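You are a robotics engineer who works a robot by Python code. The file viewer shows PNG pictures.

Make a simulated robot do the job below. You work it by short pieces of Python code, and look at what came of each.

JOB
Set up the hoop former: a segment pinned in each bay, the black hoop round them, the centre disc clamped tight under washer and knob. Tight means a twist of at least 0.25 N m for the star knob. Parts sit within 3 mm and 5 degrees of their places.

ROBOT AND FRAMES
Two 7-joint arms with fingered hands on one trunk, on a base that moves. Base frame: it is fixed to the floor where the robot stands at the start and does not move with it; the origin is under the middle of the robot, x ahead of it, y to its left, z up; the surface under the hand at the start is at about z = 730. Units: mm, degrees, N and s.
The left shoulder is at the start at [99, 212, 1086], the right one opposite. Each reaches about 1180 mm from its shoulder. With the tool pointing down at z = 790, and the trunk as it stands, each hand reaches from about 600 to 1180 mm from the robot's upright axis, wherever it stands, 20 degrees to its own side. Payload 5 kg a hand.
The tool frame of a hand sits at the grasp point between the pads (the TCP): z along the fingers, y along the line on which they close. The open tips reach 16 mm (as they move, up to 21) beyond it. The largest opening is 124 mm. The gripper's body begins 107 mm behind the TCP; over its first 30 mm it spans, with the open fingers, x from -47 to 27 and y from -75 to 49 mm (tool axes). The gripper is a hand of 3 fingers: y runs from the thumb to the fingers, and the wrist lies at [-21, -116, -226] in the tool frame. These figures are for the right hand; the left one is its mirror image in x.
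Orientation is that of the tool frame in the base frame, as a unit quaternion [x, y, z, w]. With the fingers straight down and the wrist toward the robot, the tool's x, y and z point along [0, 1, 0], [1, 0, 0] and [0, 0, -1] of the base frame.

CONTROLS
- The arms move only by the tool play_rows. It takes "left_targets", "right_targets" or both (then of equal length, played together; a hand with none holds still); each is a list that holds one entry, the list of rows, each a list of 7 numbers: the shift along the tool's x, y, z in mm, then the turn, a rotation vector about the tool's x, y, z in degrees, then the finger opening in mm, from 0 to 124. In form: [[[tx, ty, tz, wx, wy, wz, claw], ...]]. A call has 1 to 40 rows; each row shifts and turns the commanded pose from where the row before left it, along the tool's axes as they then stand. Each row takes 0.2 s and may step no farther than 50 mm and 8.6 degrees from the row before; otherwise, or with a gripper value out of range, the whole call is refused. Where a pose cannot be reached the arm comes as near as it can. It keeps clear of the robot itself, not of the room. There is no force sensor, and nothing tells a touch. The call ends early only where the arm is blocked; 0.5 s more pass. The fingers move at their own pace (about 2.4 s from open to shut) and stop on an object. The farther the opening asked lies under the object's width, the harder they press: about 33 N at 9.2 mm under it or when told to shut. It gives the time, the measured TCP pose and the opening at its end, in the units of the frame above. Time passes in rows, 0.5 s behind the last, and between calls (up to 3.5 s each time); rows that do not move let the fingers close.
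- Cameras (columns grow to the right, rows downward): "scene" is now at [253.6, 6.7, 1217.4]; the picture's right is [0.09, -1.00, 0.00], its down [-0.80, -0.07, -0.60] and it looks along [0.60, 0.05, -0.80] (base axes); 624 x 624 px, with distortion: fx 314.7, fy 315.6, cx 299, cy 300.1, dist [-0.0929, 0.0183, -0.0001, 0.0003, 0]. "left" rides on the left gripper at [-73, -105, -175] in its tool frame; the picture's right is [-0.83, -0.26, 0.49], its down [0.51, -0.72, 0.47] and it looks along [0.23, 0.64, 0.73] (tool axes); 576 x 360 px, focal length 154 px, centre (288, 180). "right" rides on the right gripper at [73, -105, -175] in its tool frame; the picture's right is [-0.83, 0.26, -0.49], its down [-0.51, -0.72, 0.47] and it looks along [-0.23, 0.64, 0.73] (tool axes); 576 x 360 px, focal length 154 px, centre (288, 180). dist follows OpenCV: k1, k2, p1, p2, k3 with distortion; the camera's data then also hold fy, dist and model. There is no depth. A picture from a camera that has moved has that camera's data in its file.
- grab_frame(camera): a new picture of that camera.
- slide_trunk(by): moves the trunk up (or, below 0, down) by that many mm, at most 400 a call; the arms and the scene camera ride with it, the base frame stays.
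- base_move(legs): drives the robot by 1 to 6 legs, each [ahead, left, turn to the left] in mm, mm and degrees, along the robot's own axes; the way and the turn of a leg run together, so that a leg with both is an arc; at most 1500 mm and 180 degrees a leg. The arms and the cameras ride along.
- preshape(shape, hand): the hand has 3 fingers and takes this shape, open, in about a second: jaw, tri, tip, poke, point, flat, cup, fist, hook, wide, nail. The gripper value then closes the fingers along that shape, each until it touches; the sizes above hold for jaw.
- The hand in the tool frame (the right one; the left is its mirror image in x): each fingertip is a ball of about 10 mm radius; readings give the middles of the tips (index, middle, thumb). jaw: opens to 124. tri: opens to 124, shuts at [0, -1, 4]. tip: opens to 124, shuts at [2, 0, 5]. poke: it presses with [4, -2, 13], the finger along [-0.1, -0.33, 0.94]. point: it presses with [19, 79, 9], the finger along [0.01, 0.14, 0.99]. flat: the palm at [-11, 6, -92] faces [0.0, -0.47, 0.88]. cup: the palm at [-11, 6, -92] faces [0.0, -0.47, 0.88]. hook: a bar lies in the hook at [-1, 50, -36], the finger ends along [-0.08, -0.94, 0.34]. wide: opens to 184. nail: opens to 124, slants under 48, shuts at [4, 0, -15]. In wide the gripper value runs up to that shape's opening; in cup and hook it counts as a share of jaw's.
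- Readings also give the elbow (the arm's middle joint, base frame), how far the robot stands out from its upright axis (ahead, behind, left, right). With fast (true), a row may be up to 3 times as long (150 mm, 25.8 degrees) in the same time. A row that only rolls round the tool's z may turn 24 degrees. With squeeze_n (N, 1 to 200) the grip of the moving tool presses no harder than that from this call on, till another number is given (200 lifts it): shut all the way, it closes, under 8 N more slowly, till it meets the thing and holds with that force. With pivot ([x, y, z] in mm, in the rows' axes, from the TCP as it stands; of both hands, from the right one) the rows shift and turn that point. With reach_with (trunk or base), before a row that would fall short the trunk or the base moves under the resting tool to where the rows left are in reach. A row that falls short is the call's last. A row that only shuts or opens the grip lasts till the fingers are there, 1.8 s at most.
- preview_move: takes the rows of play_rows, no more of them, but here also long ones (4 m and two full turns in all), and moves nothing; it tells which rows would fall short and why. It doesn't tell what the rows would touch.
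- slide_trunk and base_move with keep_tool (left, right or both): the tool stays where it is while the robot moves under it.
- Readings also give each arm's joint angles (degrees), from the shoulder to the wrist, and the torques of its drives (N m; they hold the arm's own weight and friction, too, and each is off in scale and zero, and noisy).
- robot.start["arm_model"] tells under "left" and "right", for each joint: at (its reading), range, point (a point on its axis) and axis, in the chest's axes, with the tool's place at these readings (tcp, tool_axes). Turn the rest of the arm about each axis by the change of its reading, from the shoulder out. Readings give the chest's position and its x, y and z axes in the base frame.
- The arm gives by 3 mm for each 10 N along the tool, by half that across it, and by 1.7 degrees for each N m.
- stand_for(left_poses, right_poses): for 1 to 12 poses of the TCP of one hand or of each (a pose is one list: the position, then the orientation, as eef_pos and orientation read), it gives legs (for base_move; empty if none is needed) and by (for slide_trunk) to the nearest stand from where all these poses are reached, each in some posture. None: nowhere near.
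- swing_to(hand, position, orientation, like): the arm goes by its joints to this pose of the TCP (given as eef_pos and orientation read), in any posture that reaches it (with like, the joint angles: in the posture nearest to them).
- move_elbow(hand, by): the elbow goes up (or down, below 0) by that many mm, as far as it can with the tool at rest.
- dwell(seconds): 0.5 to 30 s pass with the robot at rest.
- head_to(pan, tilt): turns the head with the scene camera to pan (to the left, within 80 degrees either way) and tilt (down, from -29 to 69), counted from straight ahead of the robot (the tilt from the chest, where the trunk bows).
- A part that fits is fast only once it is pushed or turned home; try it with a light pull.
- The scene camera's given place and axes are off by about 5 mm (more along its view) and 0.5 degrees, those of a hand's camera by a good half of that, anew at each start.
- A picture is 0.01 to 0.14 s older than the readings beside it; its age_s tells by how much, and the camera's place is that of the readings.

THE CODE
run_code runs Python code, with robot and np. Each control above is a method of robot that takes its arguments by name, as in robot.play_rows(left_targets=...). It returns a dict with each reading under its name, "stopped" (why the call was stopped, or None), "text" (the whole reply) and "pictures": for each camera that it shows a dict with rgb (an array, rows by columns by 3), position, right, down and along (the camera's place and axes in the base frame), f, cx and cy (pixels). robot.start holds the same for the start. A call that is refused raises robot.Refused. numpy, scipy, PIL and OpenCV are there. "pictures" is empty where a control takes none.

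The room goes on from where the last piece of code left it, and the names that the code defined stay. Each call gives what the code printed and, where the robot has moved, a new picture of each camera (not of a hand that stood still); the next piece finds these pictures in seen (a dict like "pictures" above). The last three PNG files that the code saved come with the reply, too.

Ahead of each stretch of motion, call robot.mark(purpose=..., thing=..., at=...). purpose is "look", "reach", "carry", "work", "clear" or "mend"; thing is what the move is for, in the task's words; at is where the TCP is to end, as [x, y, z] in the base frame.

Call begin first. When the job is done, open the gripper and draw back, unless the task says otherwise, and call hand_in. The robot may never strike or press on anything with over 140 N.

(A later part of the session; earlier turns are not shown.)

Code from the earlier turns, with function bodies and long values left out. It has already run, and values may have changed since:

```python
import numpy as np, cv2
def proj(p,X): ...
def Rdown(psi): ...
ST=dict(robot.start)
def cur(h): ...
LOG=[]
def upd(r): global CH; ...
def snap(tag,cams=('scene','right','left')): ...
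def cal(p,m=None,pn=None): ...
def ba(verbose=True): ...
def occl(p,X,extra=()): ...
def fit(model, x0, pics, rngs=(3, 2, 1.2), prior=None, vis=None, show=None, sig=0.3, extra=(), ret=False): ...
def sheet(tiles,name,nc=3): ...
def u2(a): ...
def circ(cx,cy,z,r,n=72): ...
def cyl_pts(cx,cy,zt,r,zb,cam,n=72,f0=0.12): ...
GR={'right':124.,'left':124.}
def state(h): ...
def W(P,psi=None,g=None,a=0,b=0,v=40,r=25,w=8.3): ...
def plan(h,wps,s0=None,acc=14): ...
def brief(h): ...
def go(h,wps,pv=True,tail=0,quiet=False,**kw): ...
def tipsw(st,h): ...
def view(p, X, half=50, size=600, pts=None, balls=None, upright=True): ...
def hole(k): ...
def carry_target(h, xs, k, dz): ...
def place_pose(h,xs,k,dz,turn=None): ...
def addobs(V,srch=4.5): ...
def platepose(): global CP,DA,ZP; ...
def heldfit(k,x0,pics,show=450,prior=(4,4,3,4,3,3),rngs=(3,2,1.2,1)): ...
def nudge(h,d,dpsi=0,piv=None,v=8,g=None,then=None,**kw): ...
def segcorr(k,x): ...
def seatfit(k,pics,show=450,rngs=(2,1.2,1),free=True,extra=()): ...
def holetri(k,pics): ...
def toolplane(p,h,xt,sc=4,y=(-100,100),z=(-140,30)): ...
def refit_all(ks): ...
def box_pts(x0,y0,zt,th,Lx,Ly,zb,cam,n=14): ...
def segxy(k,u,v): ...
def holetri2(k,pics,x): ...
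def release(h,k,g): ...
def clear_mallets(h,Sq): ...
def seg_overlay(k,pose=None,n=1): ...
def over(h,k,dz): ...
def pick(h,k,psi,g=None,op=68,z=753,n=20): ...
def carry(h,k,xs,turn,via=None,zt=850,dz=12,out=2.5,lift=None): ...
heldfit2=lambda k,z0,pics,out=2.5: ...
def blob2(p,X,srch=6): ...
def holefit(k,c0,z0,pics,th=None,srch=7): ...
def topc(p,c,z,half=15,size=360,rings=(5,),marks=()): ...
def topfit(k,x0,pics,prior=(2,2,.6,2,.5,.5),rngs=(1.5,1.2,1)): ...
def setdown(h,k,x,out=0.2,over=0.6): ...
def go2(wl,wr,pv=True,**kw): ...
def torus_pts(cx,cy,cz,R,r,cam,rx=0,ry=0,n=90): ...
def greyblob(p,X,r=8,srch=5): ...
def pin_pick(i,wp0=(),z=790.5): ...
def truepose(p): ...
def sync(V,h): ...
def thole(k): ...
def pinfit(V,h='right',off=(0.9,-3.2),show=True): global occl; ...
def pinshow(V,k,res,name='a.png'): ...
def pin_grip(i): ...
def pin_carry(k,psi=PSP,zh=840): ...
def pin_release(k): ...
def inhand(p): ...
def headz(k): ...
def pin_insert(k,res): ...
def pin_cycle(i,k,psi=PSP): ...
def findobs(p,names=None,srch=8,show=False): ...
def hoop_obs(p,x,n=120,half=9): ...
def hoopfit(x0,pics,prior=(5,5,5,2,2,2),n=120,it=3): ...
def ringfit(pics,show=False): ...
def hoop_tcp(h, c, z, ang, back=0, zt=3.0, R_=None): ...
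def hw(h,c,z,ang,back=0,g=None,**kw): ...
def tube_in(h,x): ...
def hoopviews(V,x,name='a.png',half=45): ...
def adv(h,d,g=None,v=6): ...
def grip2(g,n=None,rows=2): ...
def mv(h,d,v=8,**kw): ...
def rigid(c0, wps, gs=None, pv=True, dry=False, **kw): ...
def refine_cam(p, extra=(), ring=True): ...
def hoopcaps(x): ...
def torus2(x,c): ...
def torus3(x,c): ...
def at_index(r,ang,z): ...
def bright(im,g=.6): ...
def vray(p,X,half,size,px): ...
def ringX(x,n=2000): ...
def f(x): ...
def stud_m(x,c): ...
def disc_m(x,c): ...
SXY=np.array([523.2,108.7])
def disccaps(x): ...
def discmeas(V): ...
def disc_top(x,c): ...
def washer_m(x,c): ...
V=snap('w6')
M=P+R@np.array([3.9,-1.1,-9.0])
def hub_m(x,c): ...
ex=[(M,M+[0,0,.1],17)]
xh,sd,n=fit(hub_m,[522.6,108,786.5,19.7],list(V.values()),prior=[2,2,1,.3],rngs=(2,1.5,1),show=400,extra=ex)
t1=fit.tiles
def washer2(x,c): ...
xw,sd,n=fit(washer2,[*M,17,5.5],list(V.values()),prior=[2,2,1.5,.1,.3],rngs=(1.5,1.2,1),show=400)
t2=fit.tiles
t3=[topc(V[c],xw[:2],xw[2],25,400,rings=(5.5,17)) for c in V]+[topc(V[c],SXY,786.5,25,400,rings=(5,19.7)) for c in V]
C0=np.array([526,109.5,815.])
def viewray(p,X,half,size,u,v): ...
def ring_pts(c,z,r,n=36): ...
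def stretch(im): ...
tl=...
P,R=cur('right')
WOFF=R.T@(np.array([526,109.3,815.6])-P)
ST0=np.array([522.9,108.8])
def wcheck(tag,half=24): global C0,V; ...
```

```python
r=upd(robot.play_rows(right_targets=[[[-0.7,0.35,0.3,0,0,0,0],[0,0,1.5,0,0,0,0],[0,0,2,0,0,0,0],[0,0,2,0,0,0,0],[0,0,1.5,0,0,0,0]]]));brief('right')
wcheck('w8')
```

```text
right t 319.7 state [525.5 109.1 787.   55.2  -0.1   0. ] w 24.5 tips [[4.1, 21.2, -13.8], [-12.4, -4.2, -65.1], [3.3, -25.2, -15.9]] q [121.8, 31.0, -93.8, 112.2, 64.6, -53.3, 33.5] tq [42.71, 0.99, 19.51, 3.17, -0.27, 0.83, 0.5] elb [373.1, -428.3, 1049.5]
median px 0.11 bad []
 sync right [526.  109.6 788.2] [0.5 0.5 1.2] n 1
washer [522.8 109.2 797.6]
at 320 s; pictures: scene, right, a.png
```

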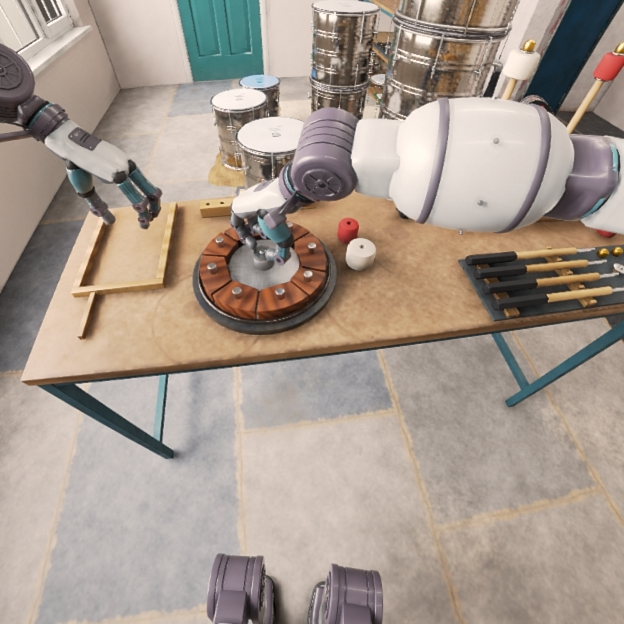

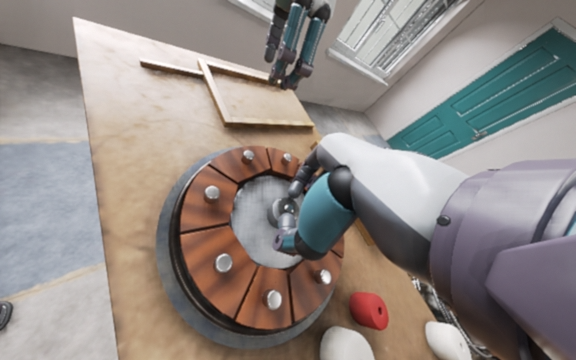

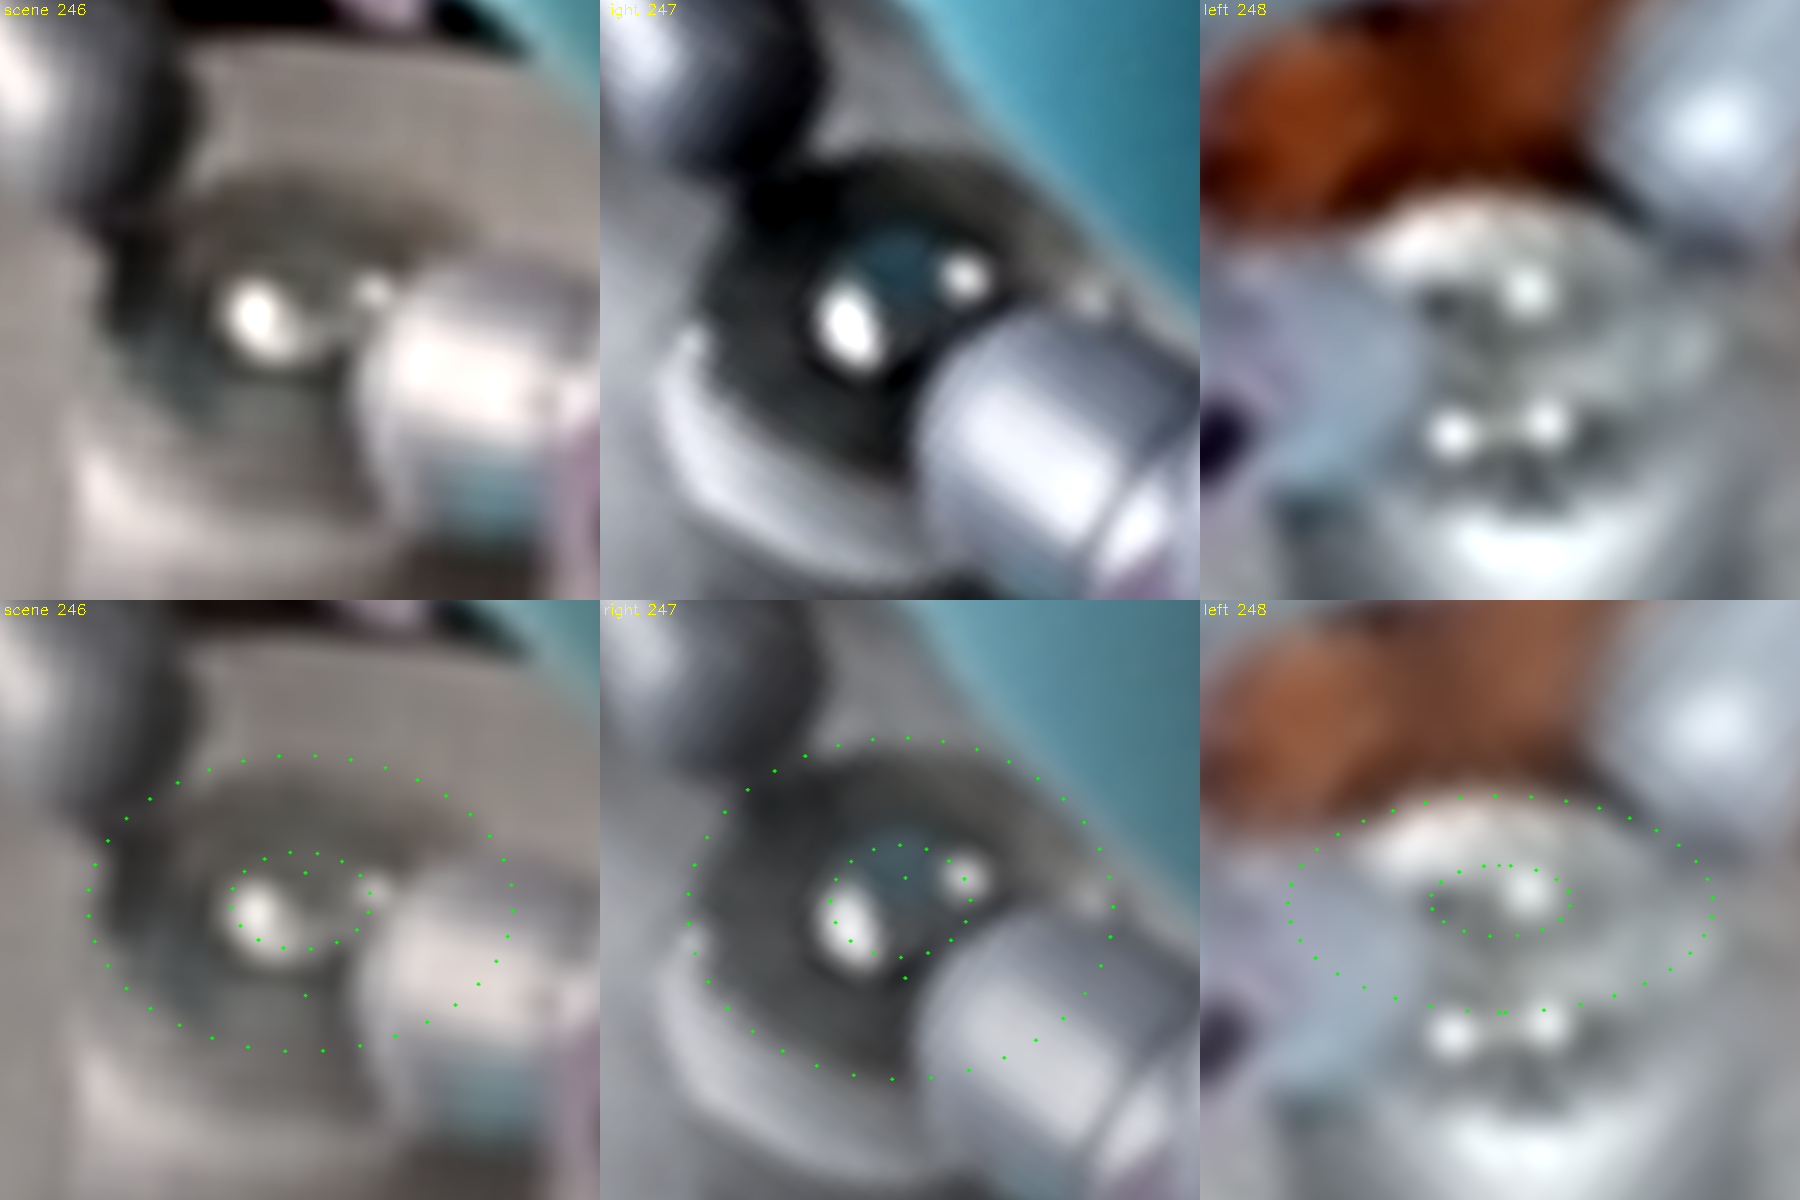

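```python
KN=np.array([733,-192,748.])
c=[]
for p in LOG:
    q=cal(p);d=KN-q['position']
    if d@q['along']<50: continue
    uv=proj(q,KN);h,w=p['rgb'].shape[:2]
    if 8<uv[0]<w-8 and 8<uv[1]<h-8 and not occl(p,KN[None])[0]:
        c.append((p['id'],p['cam'],round(np.linalg.norm(d)**1/q['f']*(d@q['along'])/np.linalg.norm(d),2),round(np.degrees(np.arcsin(-d[2]/np.linalg.norm(d)))),round(np.degrees(np.arctan2(-d[1],-d[0])))))
print([(a,b[0],float(x),y,z) for a,b,x,y,z in c if b!='scene'])
ids=[228,231,233,237,239,241,244,247,227,236,45,47]
sheet([bright(view(LOG[i],KN,40,400)) for i in ids],'a.png',4)
```

```text
[(4, 'r', 3.7, 59, 136), (5, 'l', 2.74, 29, 119), (7, 'r', 2.75, 40, 177), (9, 'r', 2.33, 30, 177), (11, 'r', 2.29, 29, 177), (21, 'r', 1.22, 79, -42), (23, 'r', 0.85, 74, -40), (45, 'r', 2.01, 42, 134), (47, 'r', 1.62, 32, 135), (49, 'r', 1.68, 28, 158), (55, 'r', 1.34, 81, 43), (57, 'r', 0.9, 79, 54), (59, 'r', 1.01, 80, 50), (75, 'r', 1.41, 80, -71), (77, 'r', 1.08, 76, -70), (79, 'r', 1.98, 26, 124), (81, 'r', 1.94, 24, 124), (83, 'r', 1.94, 24, 124), (85, 'r', 1.95, 53, 126), (87, 'r', 1.61, 44, 125), (100, 'l', 3.66, 21, 129), (102, 'l', 3.5, 19, 129), (104, 'l', 3.47, 19, 129), (106, 'l', 3.46, 19, 129), (109, 'l', 6.25, 11, 108), (112, 'l', 6.25, 11, 107), (128, 'r', 1.89, 39, 152), (130, 'r', 1.66, 33, 152), (132, 'r', 1.66, 33, 152), (136, 'r', 2.14, 34, 157), (138, 'r', 1.91, 29, 157), (140, 'r', 1.9, 29, 157), (144, 'r', 2.2, 31, 154), (146, 'r', 1.95, 26, 153), (148, 'r', 1.95, 26, 153), (183, 'l', 6.25, 11, 107), (186, 'l', 6.05, 7, 108), (189, 'l', 5.97, 6, 108), (192, 'l', 6.01, 8, 108), (213, 'l', 4.47, 18, 108), (215, 'l', 4.24, 14, 108), (223, 'r', 2.61, 34, -115), (226, 'r', 2.44, 29, -114), (228, 'r', 2.44, 29, -114), (231, 'r', 2.3, 26,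 -114), (233, 'r', 2.27, 24, -114), (235, 'r', 2.26, 24, -114), (237, 'r', 2.24, 24, -114), (239, 'r', 2.37, 27, -114)]
at 320 s; pictures: a.png
```

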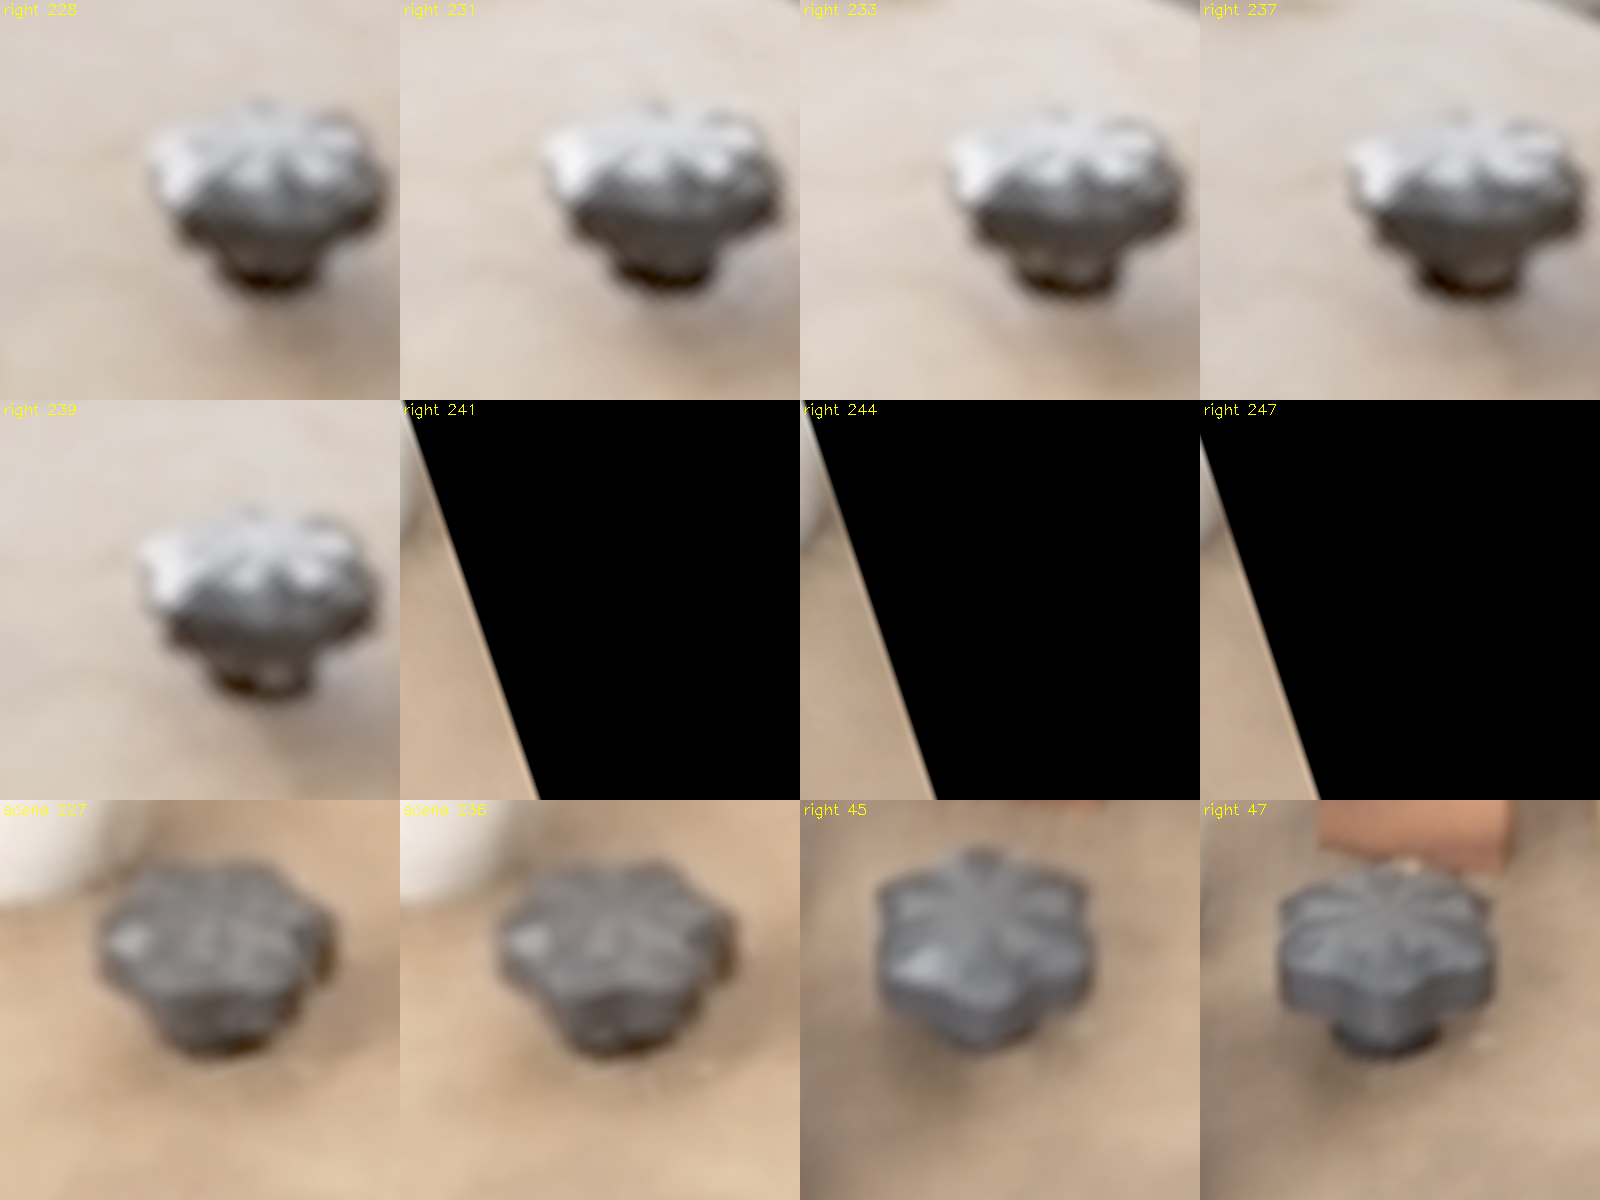

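```python
def star(cx,cy,z,R0,A,phi,n=72):
    a=phi+np.arange(n)*360/n;r=R0+A*np.cos(np.radians(6*(a-phi)));dr=-6*A*np.sin(np.radians(6*(a-phi)))
    U=np.c_[u2(a),np.zeros(n)];Tt=np.cross([0,0,1.],U);T=dr[:,None]*U+r[:,None]*Tt;T/=np.linalg.norm(T,axis=1,keepdims=True)
    return np.array([cx,cy,z])+r[:,None]*U,T,np.cross(T,[0,0,1.])
def knob_m(x,c):
    cx,cy,z1,z0,R0,A,phi,rn,zb=x
    X1,T,N=star(cx,cy,z1,R0,A,phi);X0=X1.copy();X0[:,2]=z0
    f=((c-X1)*N).sum(1)/np.linalg.norm(c-X1,axis=1)
    def hidden(X,z):
        t=(z-X[:,2])/(c[2]-X[:,2]);H=X[:,:2]+t[:,None]*(c[:2]-X[:,:2])-[cx,cy];a=np.degrees(np.arctan2(H[:,1],H[:,0]))
        return np.linalg.norm(H,axis=1)<R0+A*np.cos(np.radians(6*(a-phi)))+0.2
    v1=(f<-0.03);v0=(f>0.03)&~hidden(X0,z1)
    Xn,Tn,Un=circ(cx,cy,zb,rn,24);vn=(((c-Xn)*Un).sum(1)>0)&~hidden(Xn,z0)
    return np.vstack([X1,X0,Xn]),np.vstack([T,T,Tn]),np.r_[v1,v0,vn]
x0=[739,-200,755,745,22.5,2,15,11,731.3]
pics=[LOG[i] for i in [21,23,55,57,75,77,45,47,49,81,87,130,140,227]]
xk,sd,n=fit(knob_m,x0,pics,prior=[5,5,5,5,2,1,20,3,.3],rngs=(5,4,3,2,1.5,1.2),show=330);print(xk,sd,n)
sheet(fit.tiles,'a.png',5)
```

```text
[ 744.6 -198.5  758.1  746.7   22.6    1.9   17.2   11.5  731.9] [0.  0.  0.1 0.1 0.  0.  0.1 0.2 0.2] (956, 0.77)
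at 320 s; pictures: a.png
```

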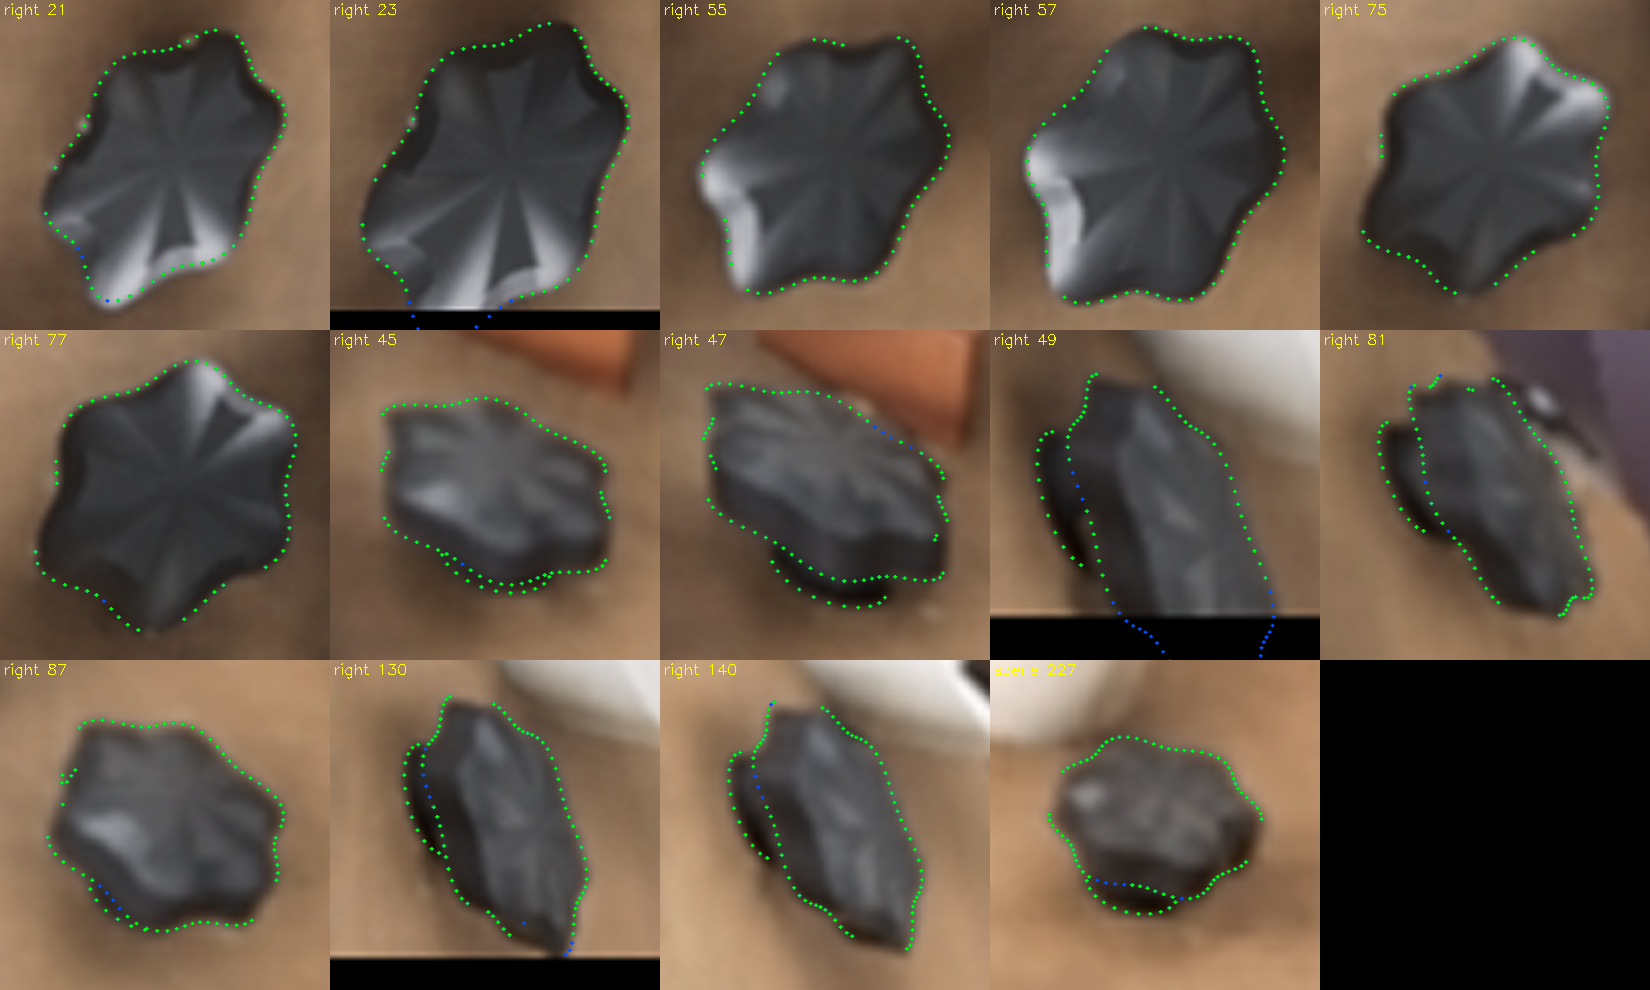

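```python
XK=xk.copy()
robot.mark(purpose='carry',thing='washer',at=[526,109.3,780.5])
r=upd(robot.play_rows(right_targets=[[[0,0,2.5,0,0,0,0],[0,0,2.5,0,0,0,0],[0,0,1.8,0,0,0,0],[0,0,0.5,0,0,0,0]]]));brief('right')
wcheck('w9',30)
seenT=set()
for p in LOG:
    st=p['st']
    for h in('right','left'):
        k=(h,round(st[h+'_width']),tuple(np.round(np.array(st[h+'_fingertips']).ravel()).astype(int).tolist()))
        if k not in seenT and h=='right': seenT.add(k);print(p['id'],p['tag'],k)
for j in robot.start['arm_model']['right']['joints'] if 'joints' in robot.start['arm_model']['right'] else []: print(j)
```

```text
right t 320.6 state [526.4 108.6 781.6  55.1  -0.2   0.1] w 25.0 tips [[4.1, 21.2, -13.8], [-12.4, -4.2, -65.1], [3.3, -25.2, -15.9]] q [121.2, 31.1, -94.0, 112.2, 63.9, -53.0, 33.6] tq [39.16, 3.33, 16.23, 6.23, 0.21, 0.35, 0.14] elb [372.1, -427.8, 1043.7]
median px 0.11 bad []
 sync right [525.7 109.2 781.9] [-0.7  0.6  0.3] n 2
washer [522.4 108.8 791.2]
0 start ('right', 124, (9, 71, 4, -15, 72, 5, 0, -72, 2))
8 atG ('right', 75, (8, 49, 6, -15, 47, 5, 0, -48, 4))
10 gripG ('right', 45, (8, 31, 5, -16, 32, 5, 1, -34, 3))
12 overG ('right', 44, (10, 31, 6, -15, 32, 6, 0, -34, 3))
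14 lowG ('right', 44, (10, 31, 6, -15, 32, 6, 0, -34, 4))
16 setG ('right', 44, (10, 31, 6, -15, 31, 5, 1, -33, 4))
18 relG ('right', 68, (9, 45, 4, -16, 45, 5, 1, -47, 4))
20 hoverC ('right', 99, (9, 58, 4, -16, 59, 4, 0, -60, 4))
22 gripC ('right', 63, (8, 43, 5, -16, 37, 4, 0, -44, 4))
24 overC ('right', 62, (8, 43, 5, -16, 36, 4, 1, -44, 4))
26 setC ('right', 62, (8, 43, 5, -16, 36, 4, 0, -44, 4))
28 relC ('right', 90, (9, 56, 5, -16, 54, 4, 0, -56, 4))
30 hoverD ('right', 112, (1, 66, 5, -13, -4, -53, 0, -72, 2))
32 lowD ('right', 58, (1, 36, 5, -13, -4, -57, 0, -41, 4))
34 atD ('right', 54, (0, 36, 5, -13, -4, -57, 0, -38, 3))
36 gripD ('right', 46, (0, 32, 5, -13, -3, -67, 0, -33, 3))
38 overD ('right', 46, (0, 32, 5, -13, -2, -71, 0, -33, 3))
42 relD ('right', 68, (0, 44, 4, -13, -4, -59, 0, -45, 3))
44 hoverF ('right', 101, (0, 60, 4, -12, -4, -58, 1, -61, 5))
46 gripF ('right', 44, (2, 32, 4, -13, -5, -66, 0, -34, 4))
48 overF ('right', 44, (2, 32, 4, -13, -2, -71, 0, -33, 5))
52 relF ('right', 69, (0, 42, 5, -13, -4, -57, 0, -44, 4))
54 hoverE ('right', 115, (8, 69, 4, -15, 66, 4, 0, -72, 2))
56 gripE ('right', 55, (8, 34, 5, -16, 39, 5, 1, -38, 4))
58 liftE ('right', 54, (9, 34, 5, -16, 39, 5, 1, -38, 4))
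60 overE ('right', 54, (9, 33, 4, -16, 39, 5, 1, -38, 4))
62 setE ('right', 44, (8, 22, 3, -15, 35, 6, 1, -29, 3))
64 mendE ('right', 44, (8, 32, 5, -14, 32, 6, 1, -33, 4))
66 hoverE2 ('right', 71, (9, 45, 5, -16, 45, 4, 0, -47, 4))
68 gripE2 ('right', 46, (8, 31, 5, -16, 32, 5, 1, -35, 3))
70 setE2 ('right', 45, (8, 31, 5, -15, 32, 4, 1, -35, 3))
72 relE ('right', 67, (7, 43, 5, -16, 45, 4, 0, -46, 2))
74 hoverA ('right', 63, (8, 41, 4, -16, 41, 5, 0, -42, 4))
76 gripA ('right', 43, (10, 32, 6, -16, 31, 5, 0, -34, 4))
78 overA ('right', 43, (8, 31, 5, -16, 31, 5, 0, -34, 4))
82 relA ('right', 67, (9, 43, 5, -16, 44, 5, 0, -45, 4))
84 hoverB ('right', 62, (8, 41, 5, -16, 41, 5, 0, -42, 4))
86 gripB ('right', 46, (9, 30, 5, -16, 32, 5, 0, -35, 3))
88 overB ('right', 45, (8, 31, 4, -15, 32, 5, 0, -35, 3))
90 setB ('right', 45, (8, 31, 4, -15, 31, 6, 1, -35, 2))
92 relB ('right', 66, (8, 42, 4, -15, 42, 5, 0, -44, 4))
94 hoverL ('right', 122, (1, 70, 4, -13, -3, -50, 0, -73, 3))
97 gripL ('right', 120, (1, 70, 4, -13, -4, -58, 0, -73, 3))
113 atpin ('right', 30, (1, 27, 5, -13, -4, -58, 0, -27, 4))
115 grippin ('right', 13, (3, 13, 5, -13, -5, -66, 0, -18, 3))
117 overpinE ('right', 13, (3, 13, 5, -13, -2, -71, 0, -18, 3))
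121 homeE ('right', 11, (3, 14, 6, -13, -3, -70, 1, -18, 3))
123 relpinE ('right', 38, (1, 29, 5, -13, -4, -56, -1, -29, 3))
125 atpin ('right', 32, (2, 26, 5, -12, -4, -56, 0, -27, 4))
127 overpinB ('right', 13, (4, 16, 5, -12, -2, -70, 0, -14, 3))
131 relpinB ('right', 30, (1, 24, 5, -11, -4, -57, 0, -26, 4))
133 atpin ('right', 31, (2, 27, 5, -11, -4, -57, 0, -27, 4))
135 overpinF ('right', 10, (2, 16, 5, -12, -4, -70, 0, -14, 3))
137 homepinF ('right', 10, (2, 16, 5, -12, -3, -71, 0, -14, 3))
139 relpinF ('right', 32, (1, 26, 6, -13, -4, -57, 0, -27, 4))
141 atpin ('right', 32, (2, 25, 5, -13, -4, -57, 0, -27, 4))
143 overpinD ('right', 11, (3, 15, 5, -13, -4, -71, 0, -16, 4))
145 homepinD ('right', 11, (3, 15, 5, -12, -2, -70, 0, -16, 4))
147 relpinD ('right', 37, (1, 31, 5, -13, -5, -59, 0, -27, 3))
149 atpin ('right', 32, (1, 27, 5, -13, -3, -57, 0, -27, 3))
151 overpinC ('right', 8, (3, 13, 6, -12, -3, -72, 0, -16, 3))
153 homepinC ('right', 8, (3, 13, 6, -12, -3, -72, 1, -16, 3))
155 relpinC ('right', 34, (2, 27, 6, -12, -5, -68, 0, -21, 2))
157 atpin ('right', 33, (1, 26, 5, -13, -5, -56, 0, -26, 3))
159 overpinL ('right', 11, (3, 13, 5, -12, -3, -71, 0, -17, 2))
163 relpinL ('right', 35, (1, 27, 6, -12, -4, -58, -1, -26, 4))
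165 atpin ('right', 35, (1, 26, 4, -12, -4, -57, -1, -26, 4))
167 overpinG ('right', 10, (3, 13, 5, -12, -3, -71, 0, -16, 3))
169 homepinG ('right', 12, (3, 13, 5, -12, -3, -71, 2, -16, 3))
171 relpinG ('right', 34, (2, 26, 4, -13, -4, -58, 0, -27, 3))
173 atpin ('right', 33, (2, 26, 4, -13, -4, -58, 0, -27, 3))
175 overpinA ('right', 9, (3, 12, 5, -14, -3, -72, 0, -17, 4))
177 homepinA ('right', 10, (3, 12, 5, -14, -3, -72, 2, -18, 3))
179 relpinA ('right', 32, (1, 25, 4, -13, -4, -59, 0, -23, 3))
181 hoverH ('right', 118, (9, 71, 4, -16, 72, 6, 0, -72, 1))
184 preH ('right', 20, (8, 17, 5, -16, 19, 5, 0, -19, 3))
187 atH ('right', 18, (8, 17, 5, -16, 19, 5, 0, -19, 2))
190 liftH ('right', 5, (7, 10, 5, -16, 12, 4, 0, -13, 4))
193 overH ('right', 4, (7, 10, 5, -17, 12, 4, 0, -13, 4))
196 lowH ('right', 4, (7, 10, 5, -16, 12, 4, 0, -13, 4))
199 downH ('right', 47, (8, 33, 5, -16, 33, 5, 0, -35, 3))
202 pressH ('right', 47, (8, 34, 4, -16, 33, 5, 0, -35, 4))
205 preP ('right', 46, (9, 33, 5, -16, 33, 5, 0, -35, 4))
211 hoverDisc ('right', 81, (9, 49, 6, -16, 50, 4, 0, -50, 4))
222 hoverW ('right', 112, (1, 71, 3, -13, -4, -51, 0, -73, 2))
225 lowW ('right', 39, (3, 29, -14, -13, -4, -59, 4, -30, -15))
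230 w1 ('right', 43, (4, 31, -15, -14, -4, -57, 3, -32, -17))
234 w3 ('right', 44, (3, 33, -16, -14, -4, -57, 3, -32, -17))
236 w4 ('right', 27, (4, 23, -16, -13, -5, -66, 3, -25, -16))
238 w5 ('right', 25, (4, 21, -14, -12, -4, -65, 3, -25, -16))
240 w6 ('right', 24, (4, 21, -14, -12, -4, -65, 3, -25, -16))
at 321 s; pictures: scene, right, a.png
```

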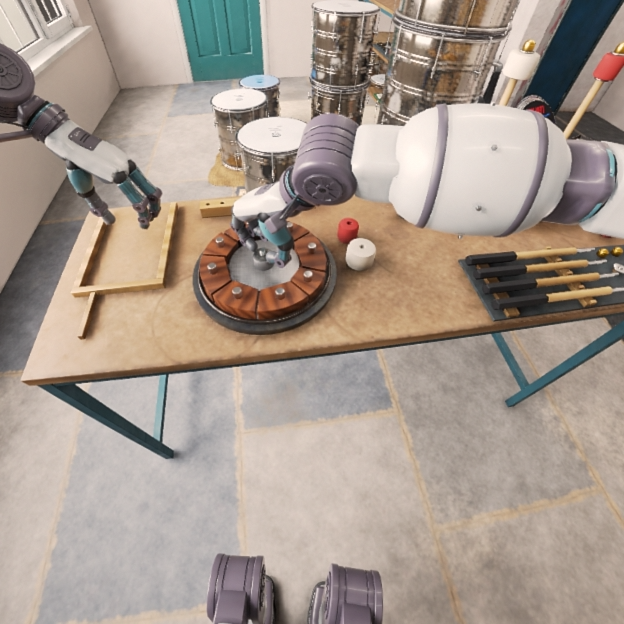

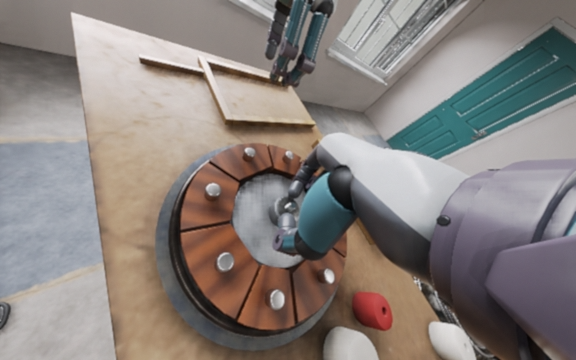

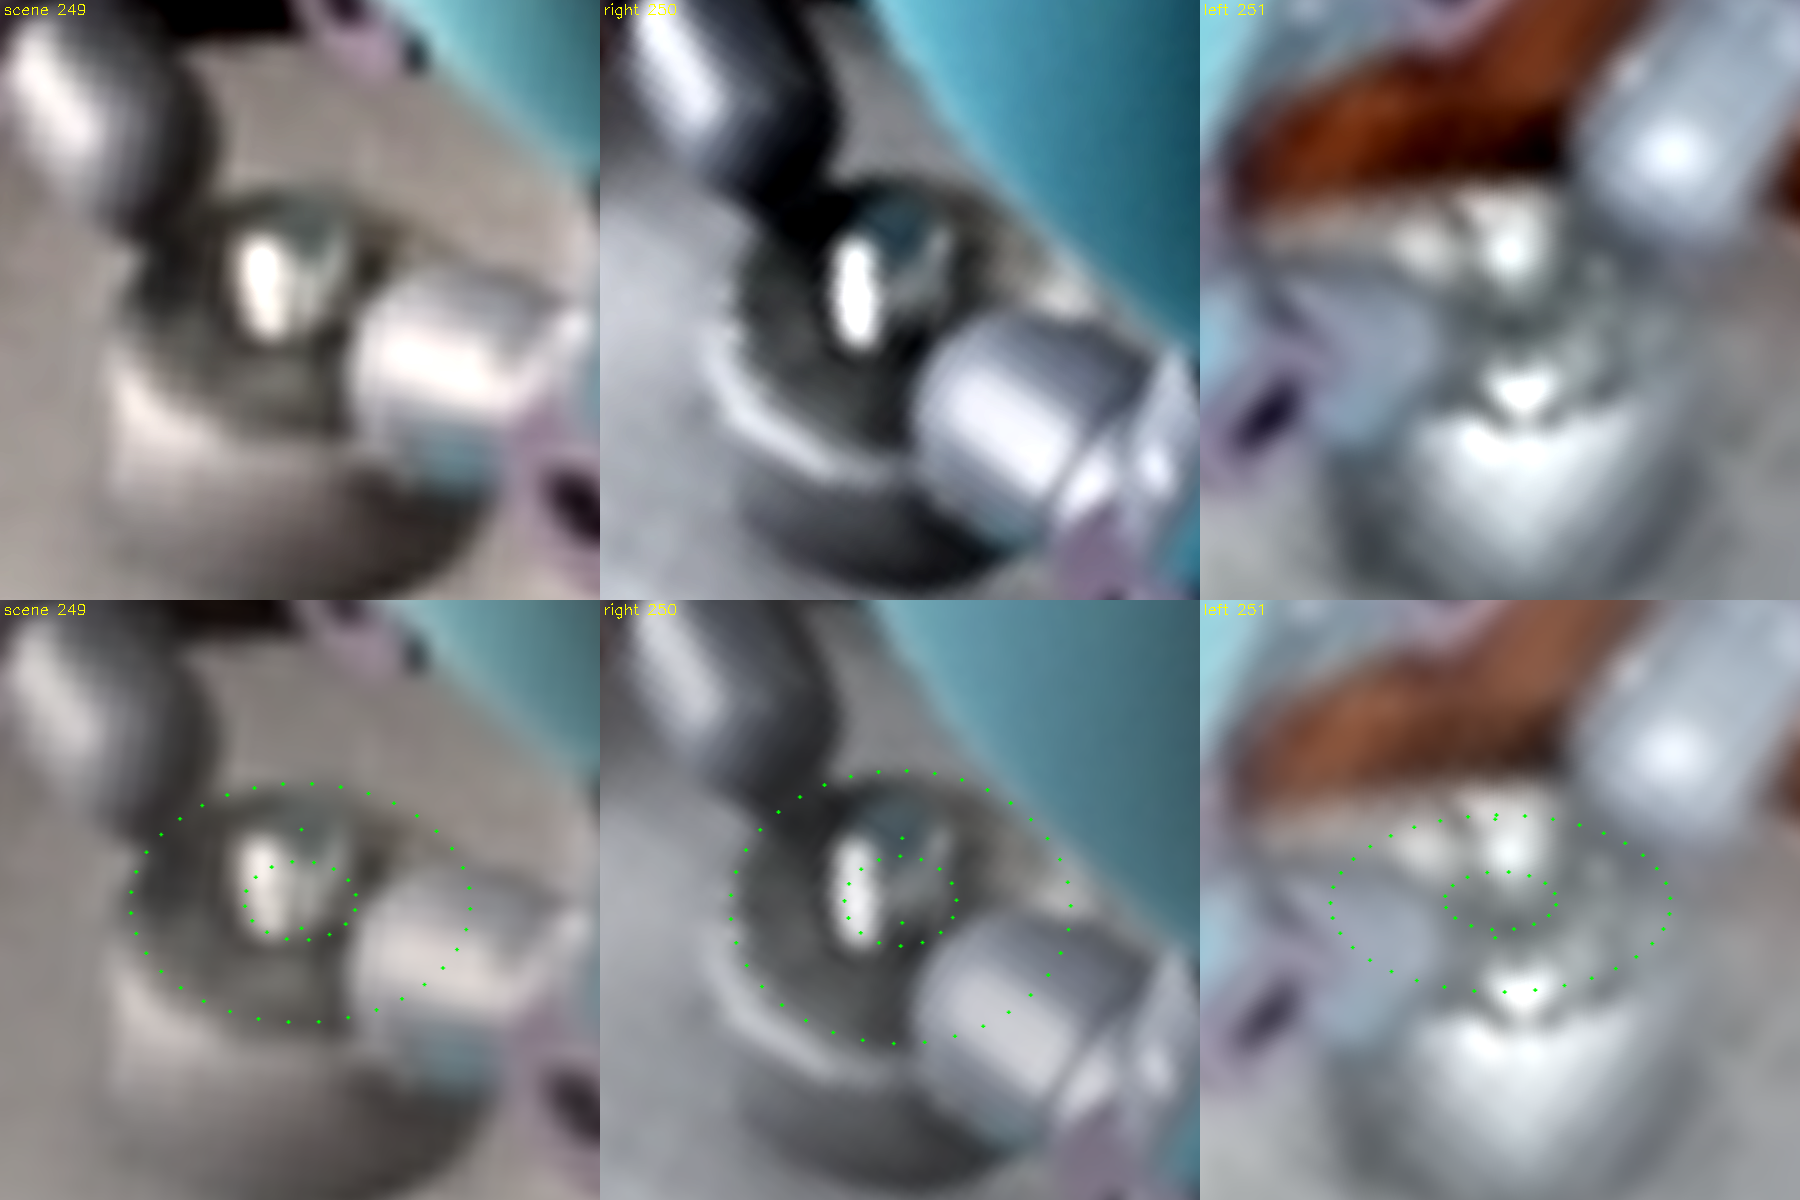

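```python
s=state('right');KC=XK[:2].copy();KOFF=np.array([-3.5,-1.0,0]);ps=58
TK=np.r_[KC,757.0]-Rdown(ps)@KOFF;print(TK)
robot.mark(purpose='clear',thing='washer',at=[526,109,830])
r=upd(robot.play_rows(right_targets=[[[0,0,-0.8,0,0,0,40],[0,0,-0.5,0,0,0,40]]],squeeze_n=20));GR['right']=40;brief('right')
s=state('right')
robot.mark(purpose='reach',thing='star knob',at=[float(v) for v in TK])
wp=[W(s[:3]+[0,0,55],55,44,v=20,r=30),W([TK[0]-40,TK[1]+55,835],ps,60,v=42,r=40),W([TK[0],TK[1],812],ps,70,v=25)]
print(clear_mallets('right',plan('right',wp)))
go('right',wp)
r=upd(robot.preshape(shape='jaw',hand='right'));GR['right']=124;brief('right')
V=snap('k0');addobs(V);ba(False);sync(V,'right')
S0=np.r_[ST0,790]
tl=[view(V[c],S0,35,500,pts=ring_pts(S0,790,17)) for c in('scene','left')]+[view(V[c],np.r_[KC,755],120,500,balls=tipsw(ST,'right')) for c in('scene','right')]
sheet(tl,'a.png',4)
```

```text
[ 742.2 -195.8  757. ]
right t 322.3 state [526.3 108.6 781.3  55.1  -0.1   0. ] w 40.6 tips [[4.2, 30.3, -15.0], [-13.2, -4.6, -56.3], [2.4, -30.9, -16.1]] q [121.2, 31.0, -93.9, 112.1, 64.0, -53.1, 33.6] tq [43.45, 1.61, 20.34, 2.9, -0.05, 0.79, 0.18] elb [376.5, -430.2, 1043.7]
(array([ 75.2, 214.2, 160.4, 105.7, 198.1]), array([13, 13, 13, 13, 13]))
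right t 325.5 state [ 740.1 -197.8  813.4   57.5    0.     0. ] w 70.3 tips [[-0.3, 44.8, 2.5], [-13.6, -3.9, -57.3], [0.6, -45.2, 1.3]] q [119.9, 44.9, -85.7, 79.3, 102.5, -55.6, -28.7] tq [47.83, 4.21, 18.81, 2.18, 0.69, 0.85, 0.2] elb [313.3, -526.3, 1049.9]
right t 326.4 state [ 739.9 -197.4  813.9   57.5    0.1   -0.1] w 112.9 tips [[7.7, 68.7, 5.2], [-14.7, 63.8, 4.5], [-0.5, -72.2, 1.7]] q [120.0, 44.9, -85.8, 79.4, 102.3, -55.5, -28.5] tq [47.03, 3.14, 18.61, 4.21, 0.8, 0.73, 0.42] elb [313.3, -526.3, 1049.9]
median px 0.11 bad []
 sync right [ 740.2 -197.2  813.7] [ 0.3  0.2 -0.2] n 6
at 327 s; pictures: scene, right, a.png
```

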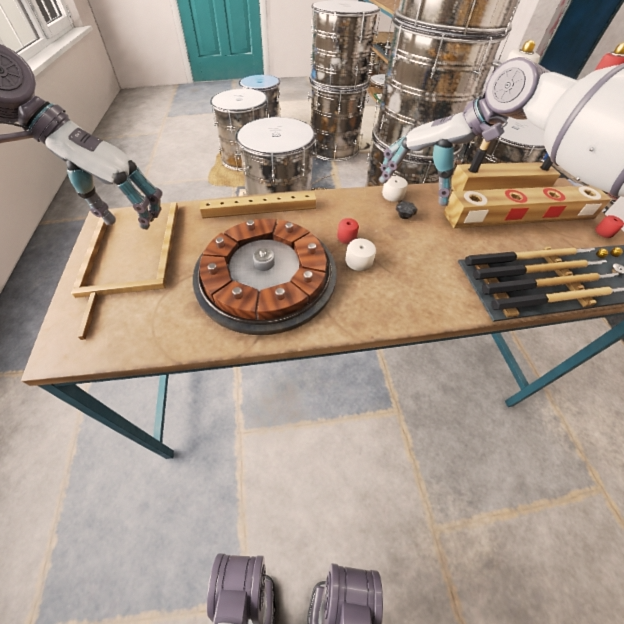

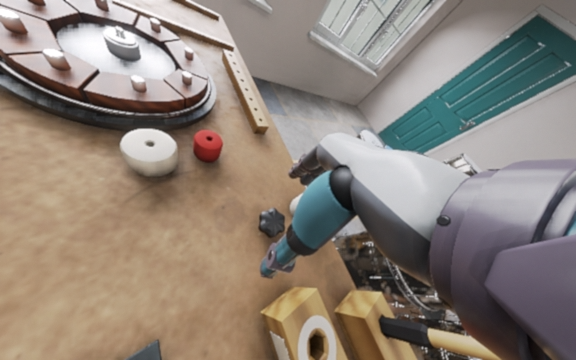

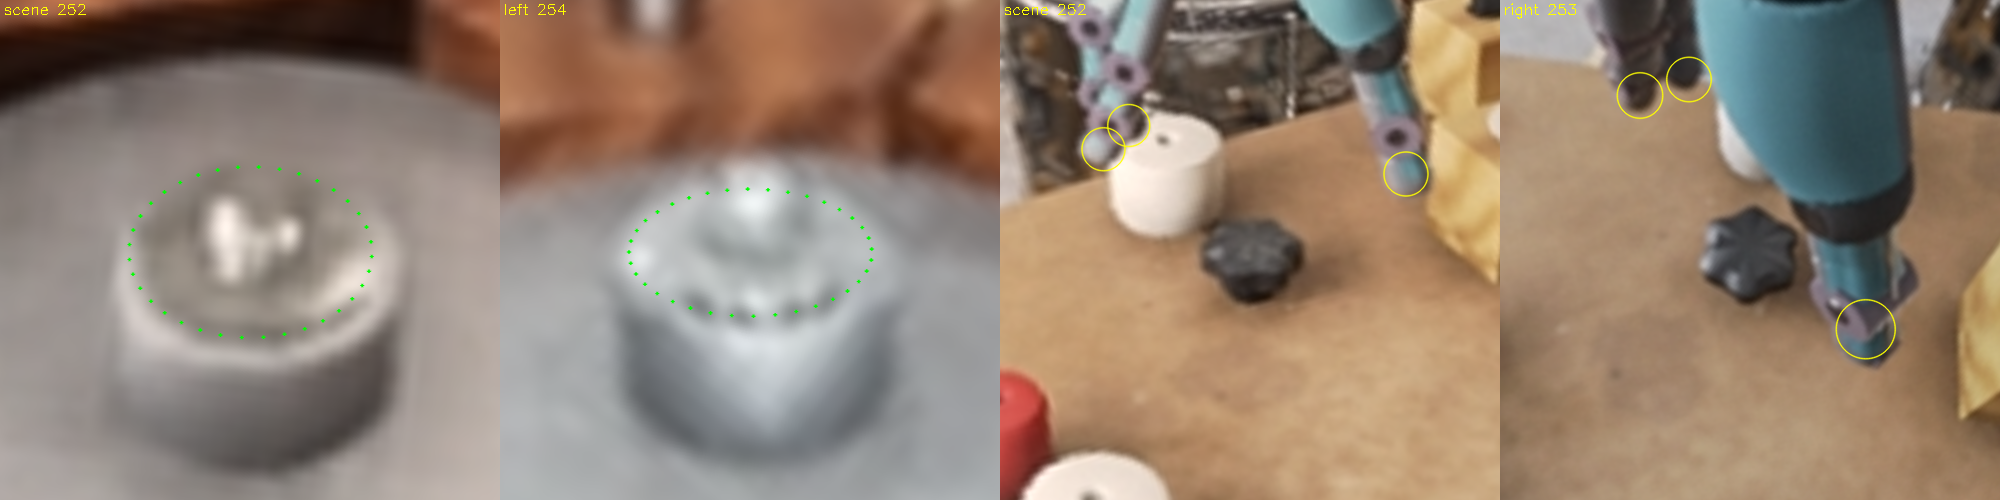

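```python
xk2,sd,n=fit(knob_m,XK,[V['right'],V['scene']],prior=[2,2,.2,.2,.1,.1,3,.1,.1],rngs=(2,1.5,1.2),show=330);print(xk2,sd,n);t1=fit.tiles
def felt_m(x,c): return cyl_pts(x[0],x[1],x[2],x[3],734,c,n=48,f0=2)
def felt2(x,c):
    z=np.linspace(740,x[2]-7,8);X=np.c_[np.full(8,x[0]),np.full(8,x[1]),z];T=np.tile([0,0,1.],(8,1));N=np.cross(T,c-X);N/=np.linalg.norm(N,axis=1,keepdims=True)
    Xt,Tt,Ut=circ(x[0],x[1],x[2]-1,x[3]-1.5,32);far=((c-Xt)*Ut).sum(1)<0
    return np.vstack([X+x[3]*N,X-x[3]*N,Xt]),np.vstack([T,T,Tt]),np.r_[np.ones(16,bool),far]
xf,sd,n=fit(felt2,[825.6,-178,773,27],[LOG[i] for i in(227,45,47,81,87,130,140,55,21)],prior=[5,5,5,3],show=330);print(xf,sd,n)
sheet(t1+fit.tiles,'a.png',5)
for ps in(55,58,62,66):
    R=Rdown(ps);T=np.r_[xk2[:2],757]-R@KOFF;print(ps,R.T@(np.r_[xf[:3]]-T))
```

```text
[ 743.8 -198.8  758.1  746.9   22.5    1.7   16.7   11.5  731.9] [0.1 0.1 0.2 0.2 0.1 0.1 0.6 0.1 0.1] (142, 0.98)
[ 825.1 -178.8  774.3   29.5] [0.1 0.1 0.1 0.1] (197, 0.81)
55 [-58.6  62.  -17.3]
58 [-61.8  59.1 -17.3]
62 [-65.9  54.9 -17.3]
66 [-69.6  50.4 -17.3]
at 327 s; pictures: a.png
```

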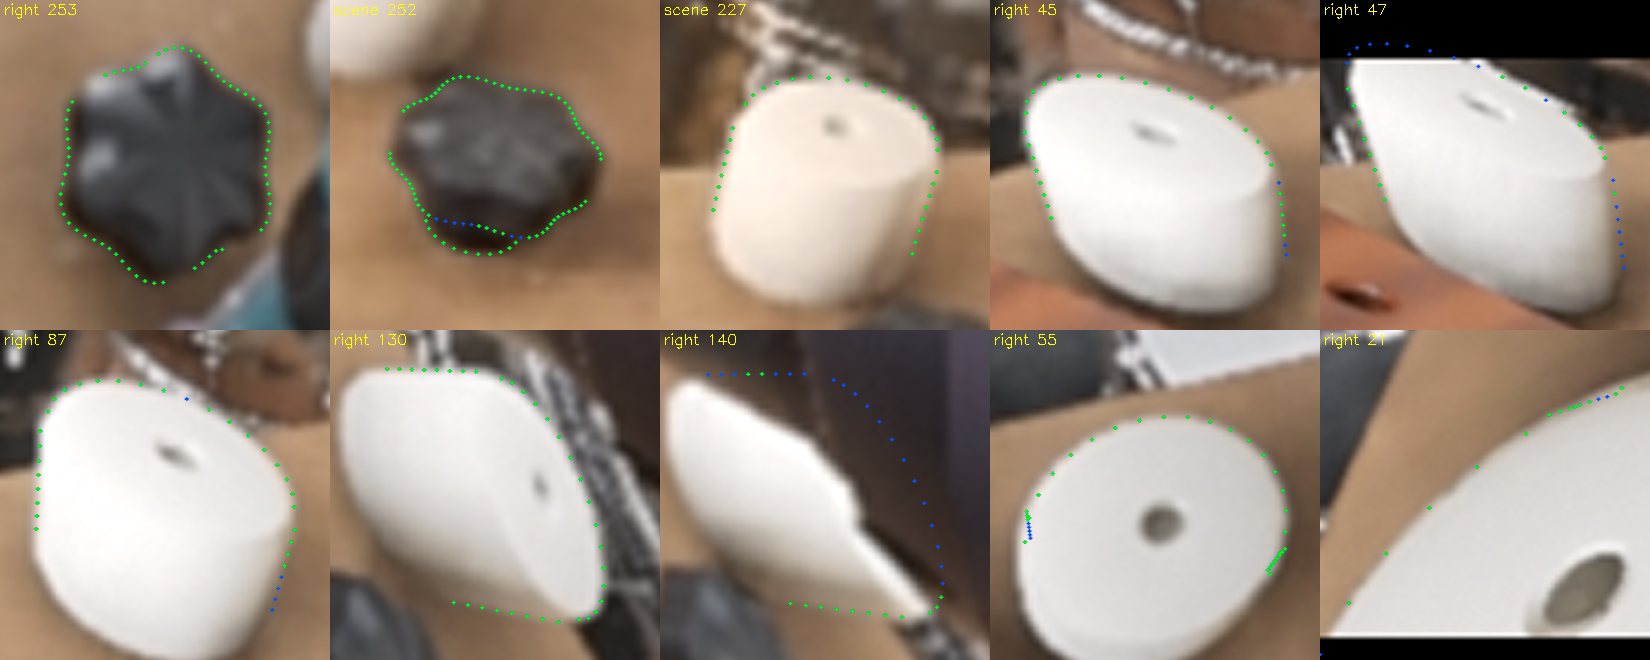

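```python
KC=xk2[:2].copy();KOFF=np.array([-3.6,-1.5,0]);ps=59
TK=np.r_[KC,757.2]-Rdown(ps)@KOFF;print(TK)
GR['right']=113
robot.mark(purpose='reach',thing='star knob',at=[float(v) for v in TK])
go('right',[W(TK+[0,0,24],ps,62,v=12,r=10),W(TK,ps,60,v=10)])
V=snap('k1',('scene','right'));addobs(V);ba(False);sync(V,'right')
xk3,sd,n=fit(knob_m,xk2,[V['right'],V['scene']],prior=[2,2,.2,.2,.1,.1,3,.1,.1],rngs=(2,1.5,1.2),show=500);P,R=cur('right');print(xk3,sd,n,R.T@(np.r_[xk3[:2],752.6]-P))
tl=[view(V[c],np.r_[KC,755],70,500,balls=tipsw(ST,'right')) for c in('scene','right')]
sheet(tl+fit.tiles,'a.png',4)
```

```text
[ 741.5 -195.7  757.2]
right t 328.8 state [ 742.3 -194.1  755.9   59.3   -0.1    0.1] w 58.3 tips [[9.3, 37.7, 5.2], [-15.2, 40.1, 5.5], [-0.5, -38.4, 3.2]] q [115.8, 43.7, -86.0, 77.1, 102.8, -52.7, -33.2] tq [47.39, 4.78, 19.08, 4.63, 0.69, 0.53, 0.29] elb [314.0, -519.0, 1023.7]
median px 0.11 bad []
 sync right [ 741.6 -194.4  756.1] [-0.7 -0.3  0.2] n 6
[ 744.1 -199.   758.1  746.9   22.5    1.6   17.1   11.5  731.9] [0.1 0.1 0.2 0.2 0.1 0.1 0.7 0.1 0.1] (103, 0.91) [-4.6 -2.7  3.5]
at 329 s; pictures: scene, right, a.png
```

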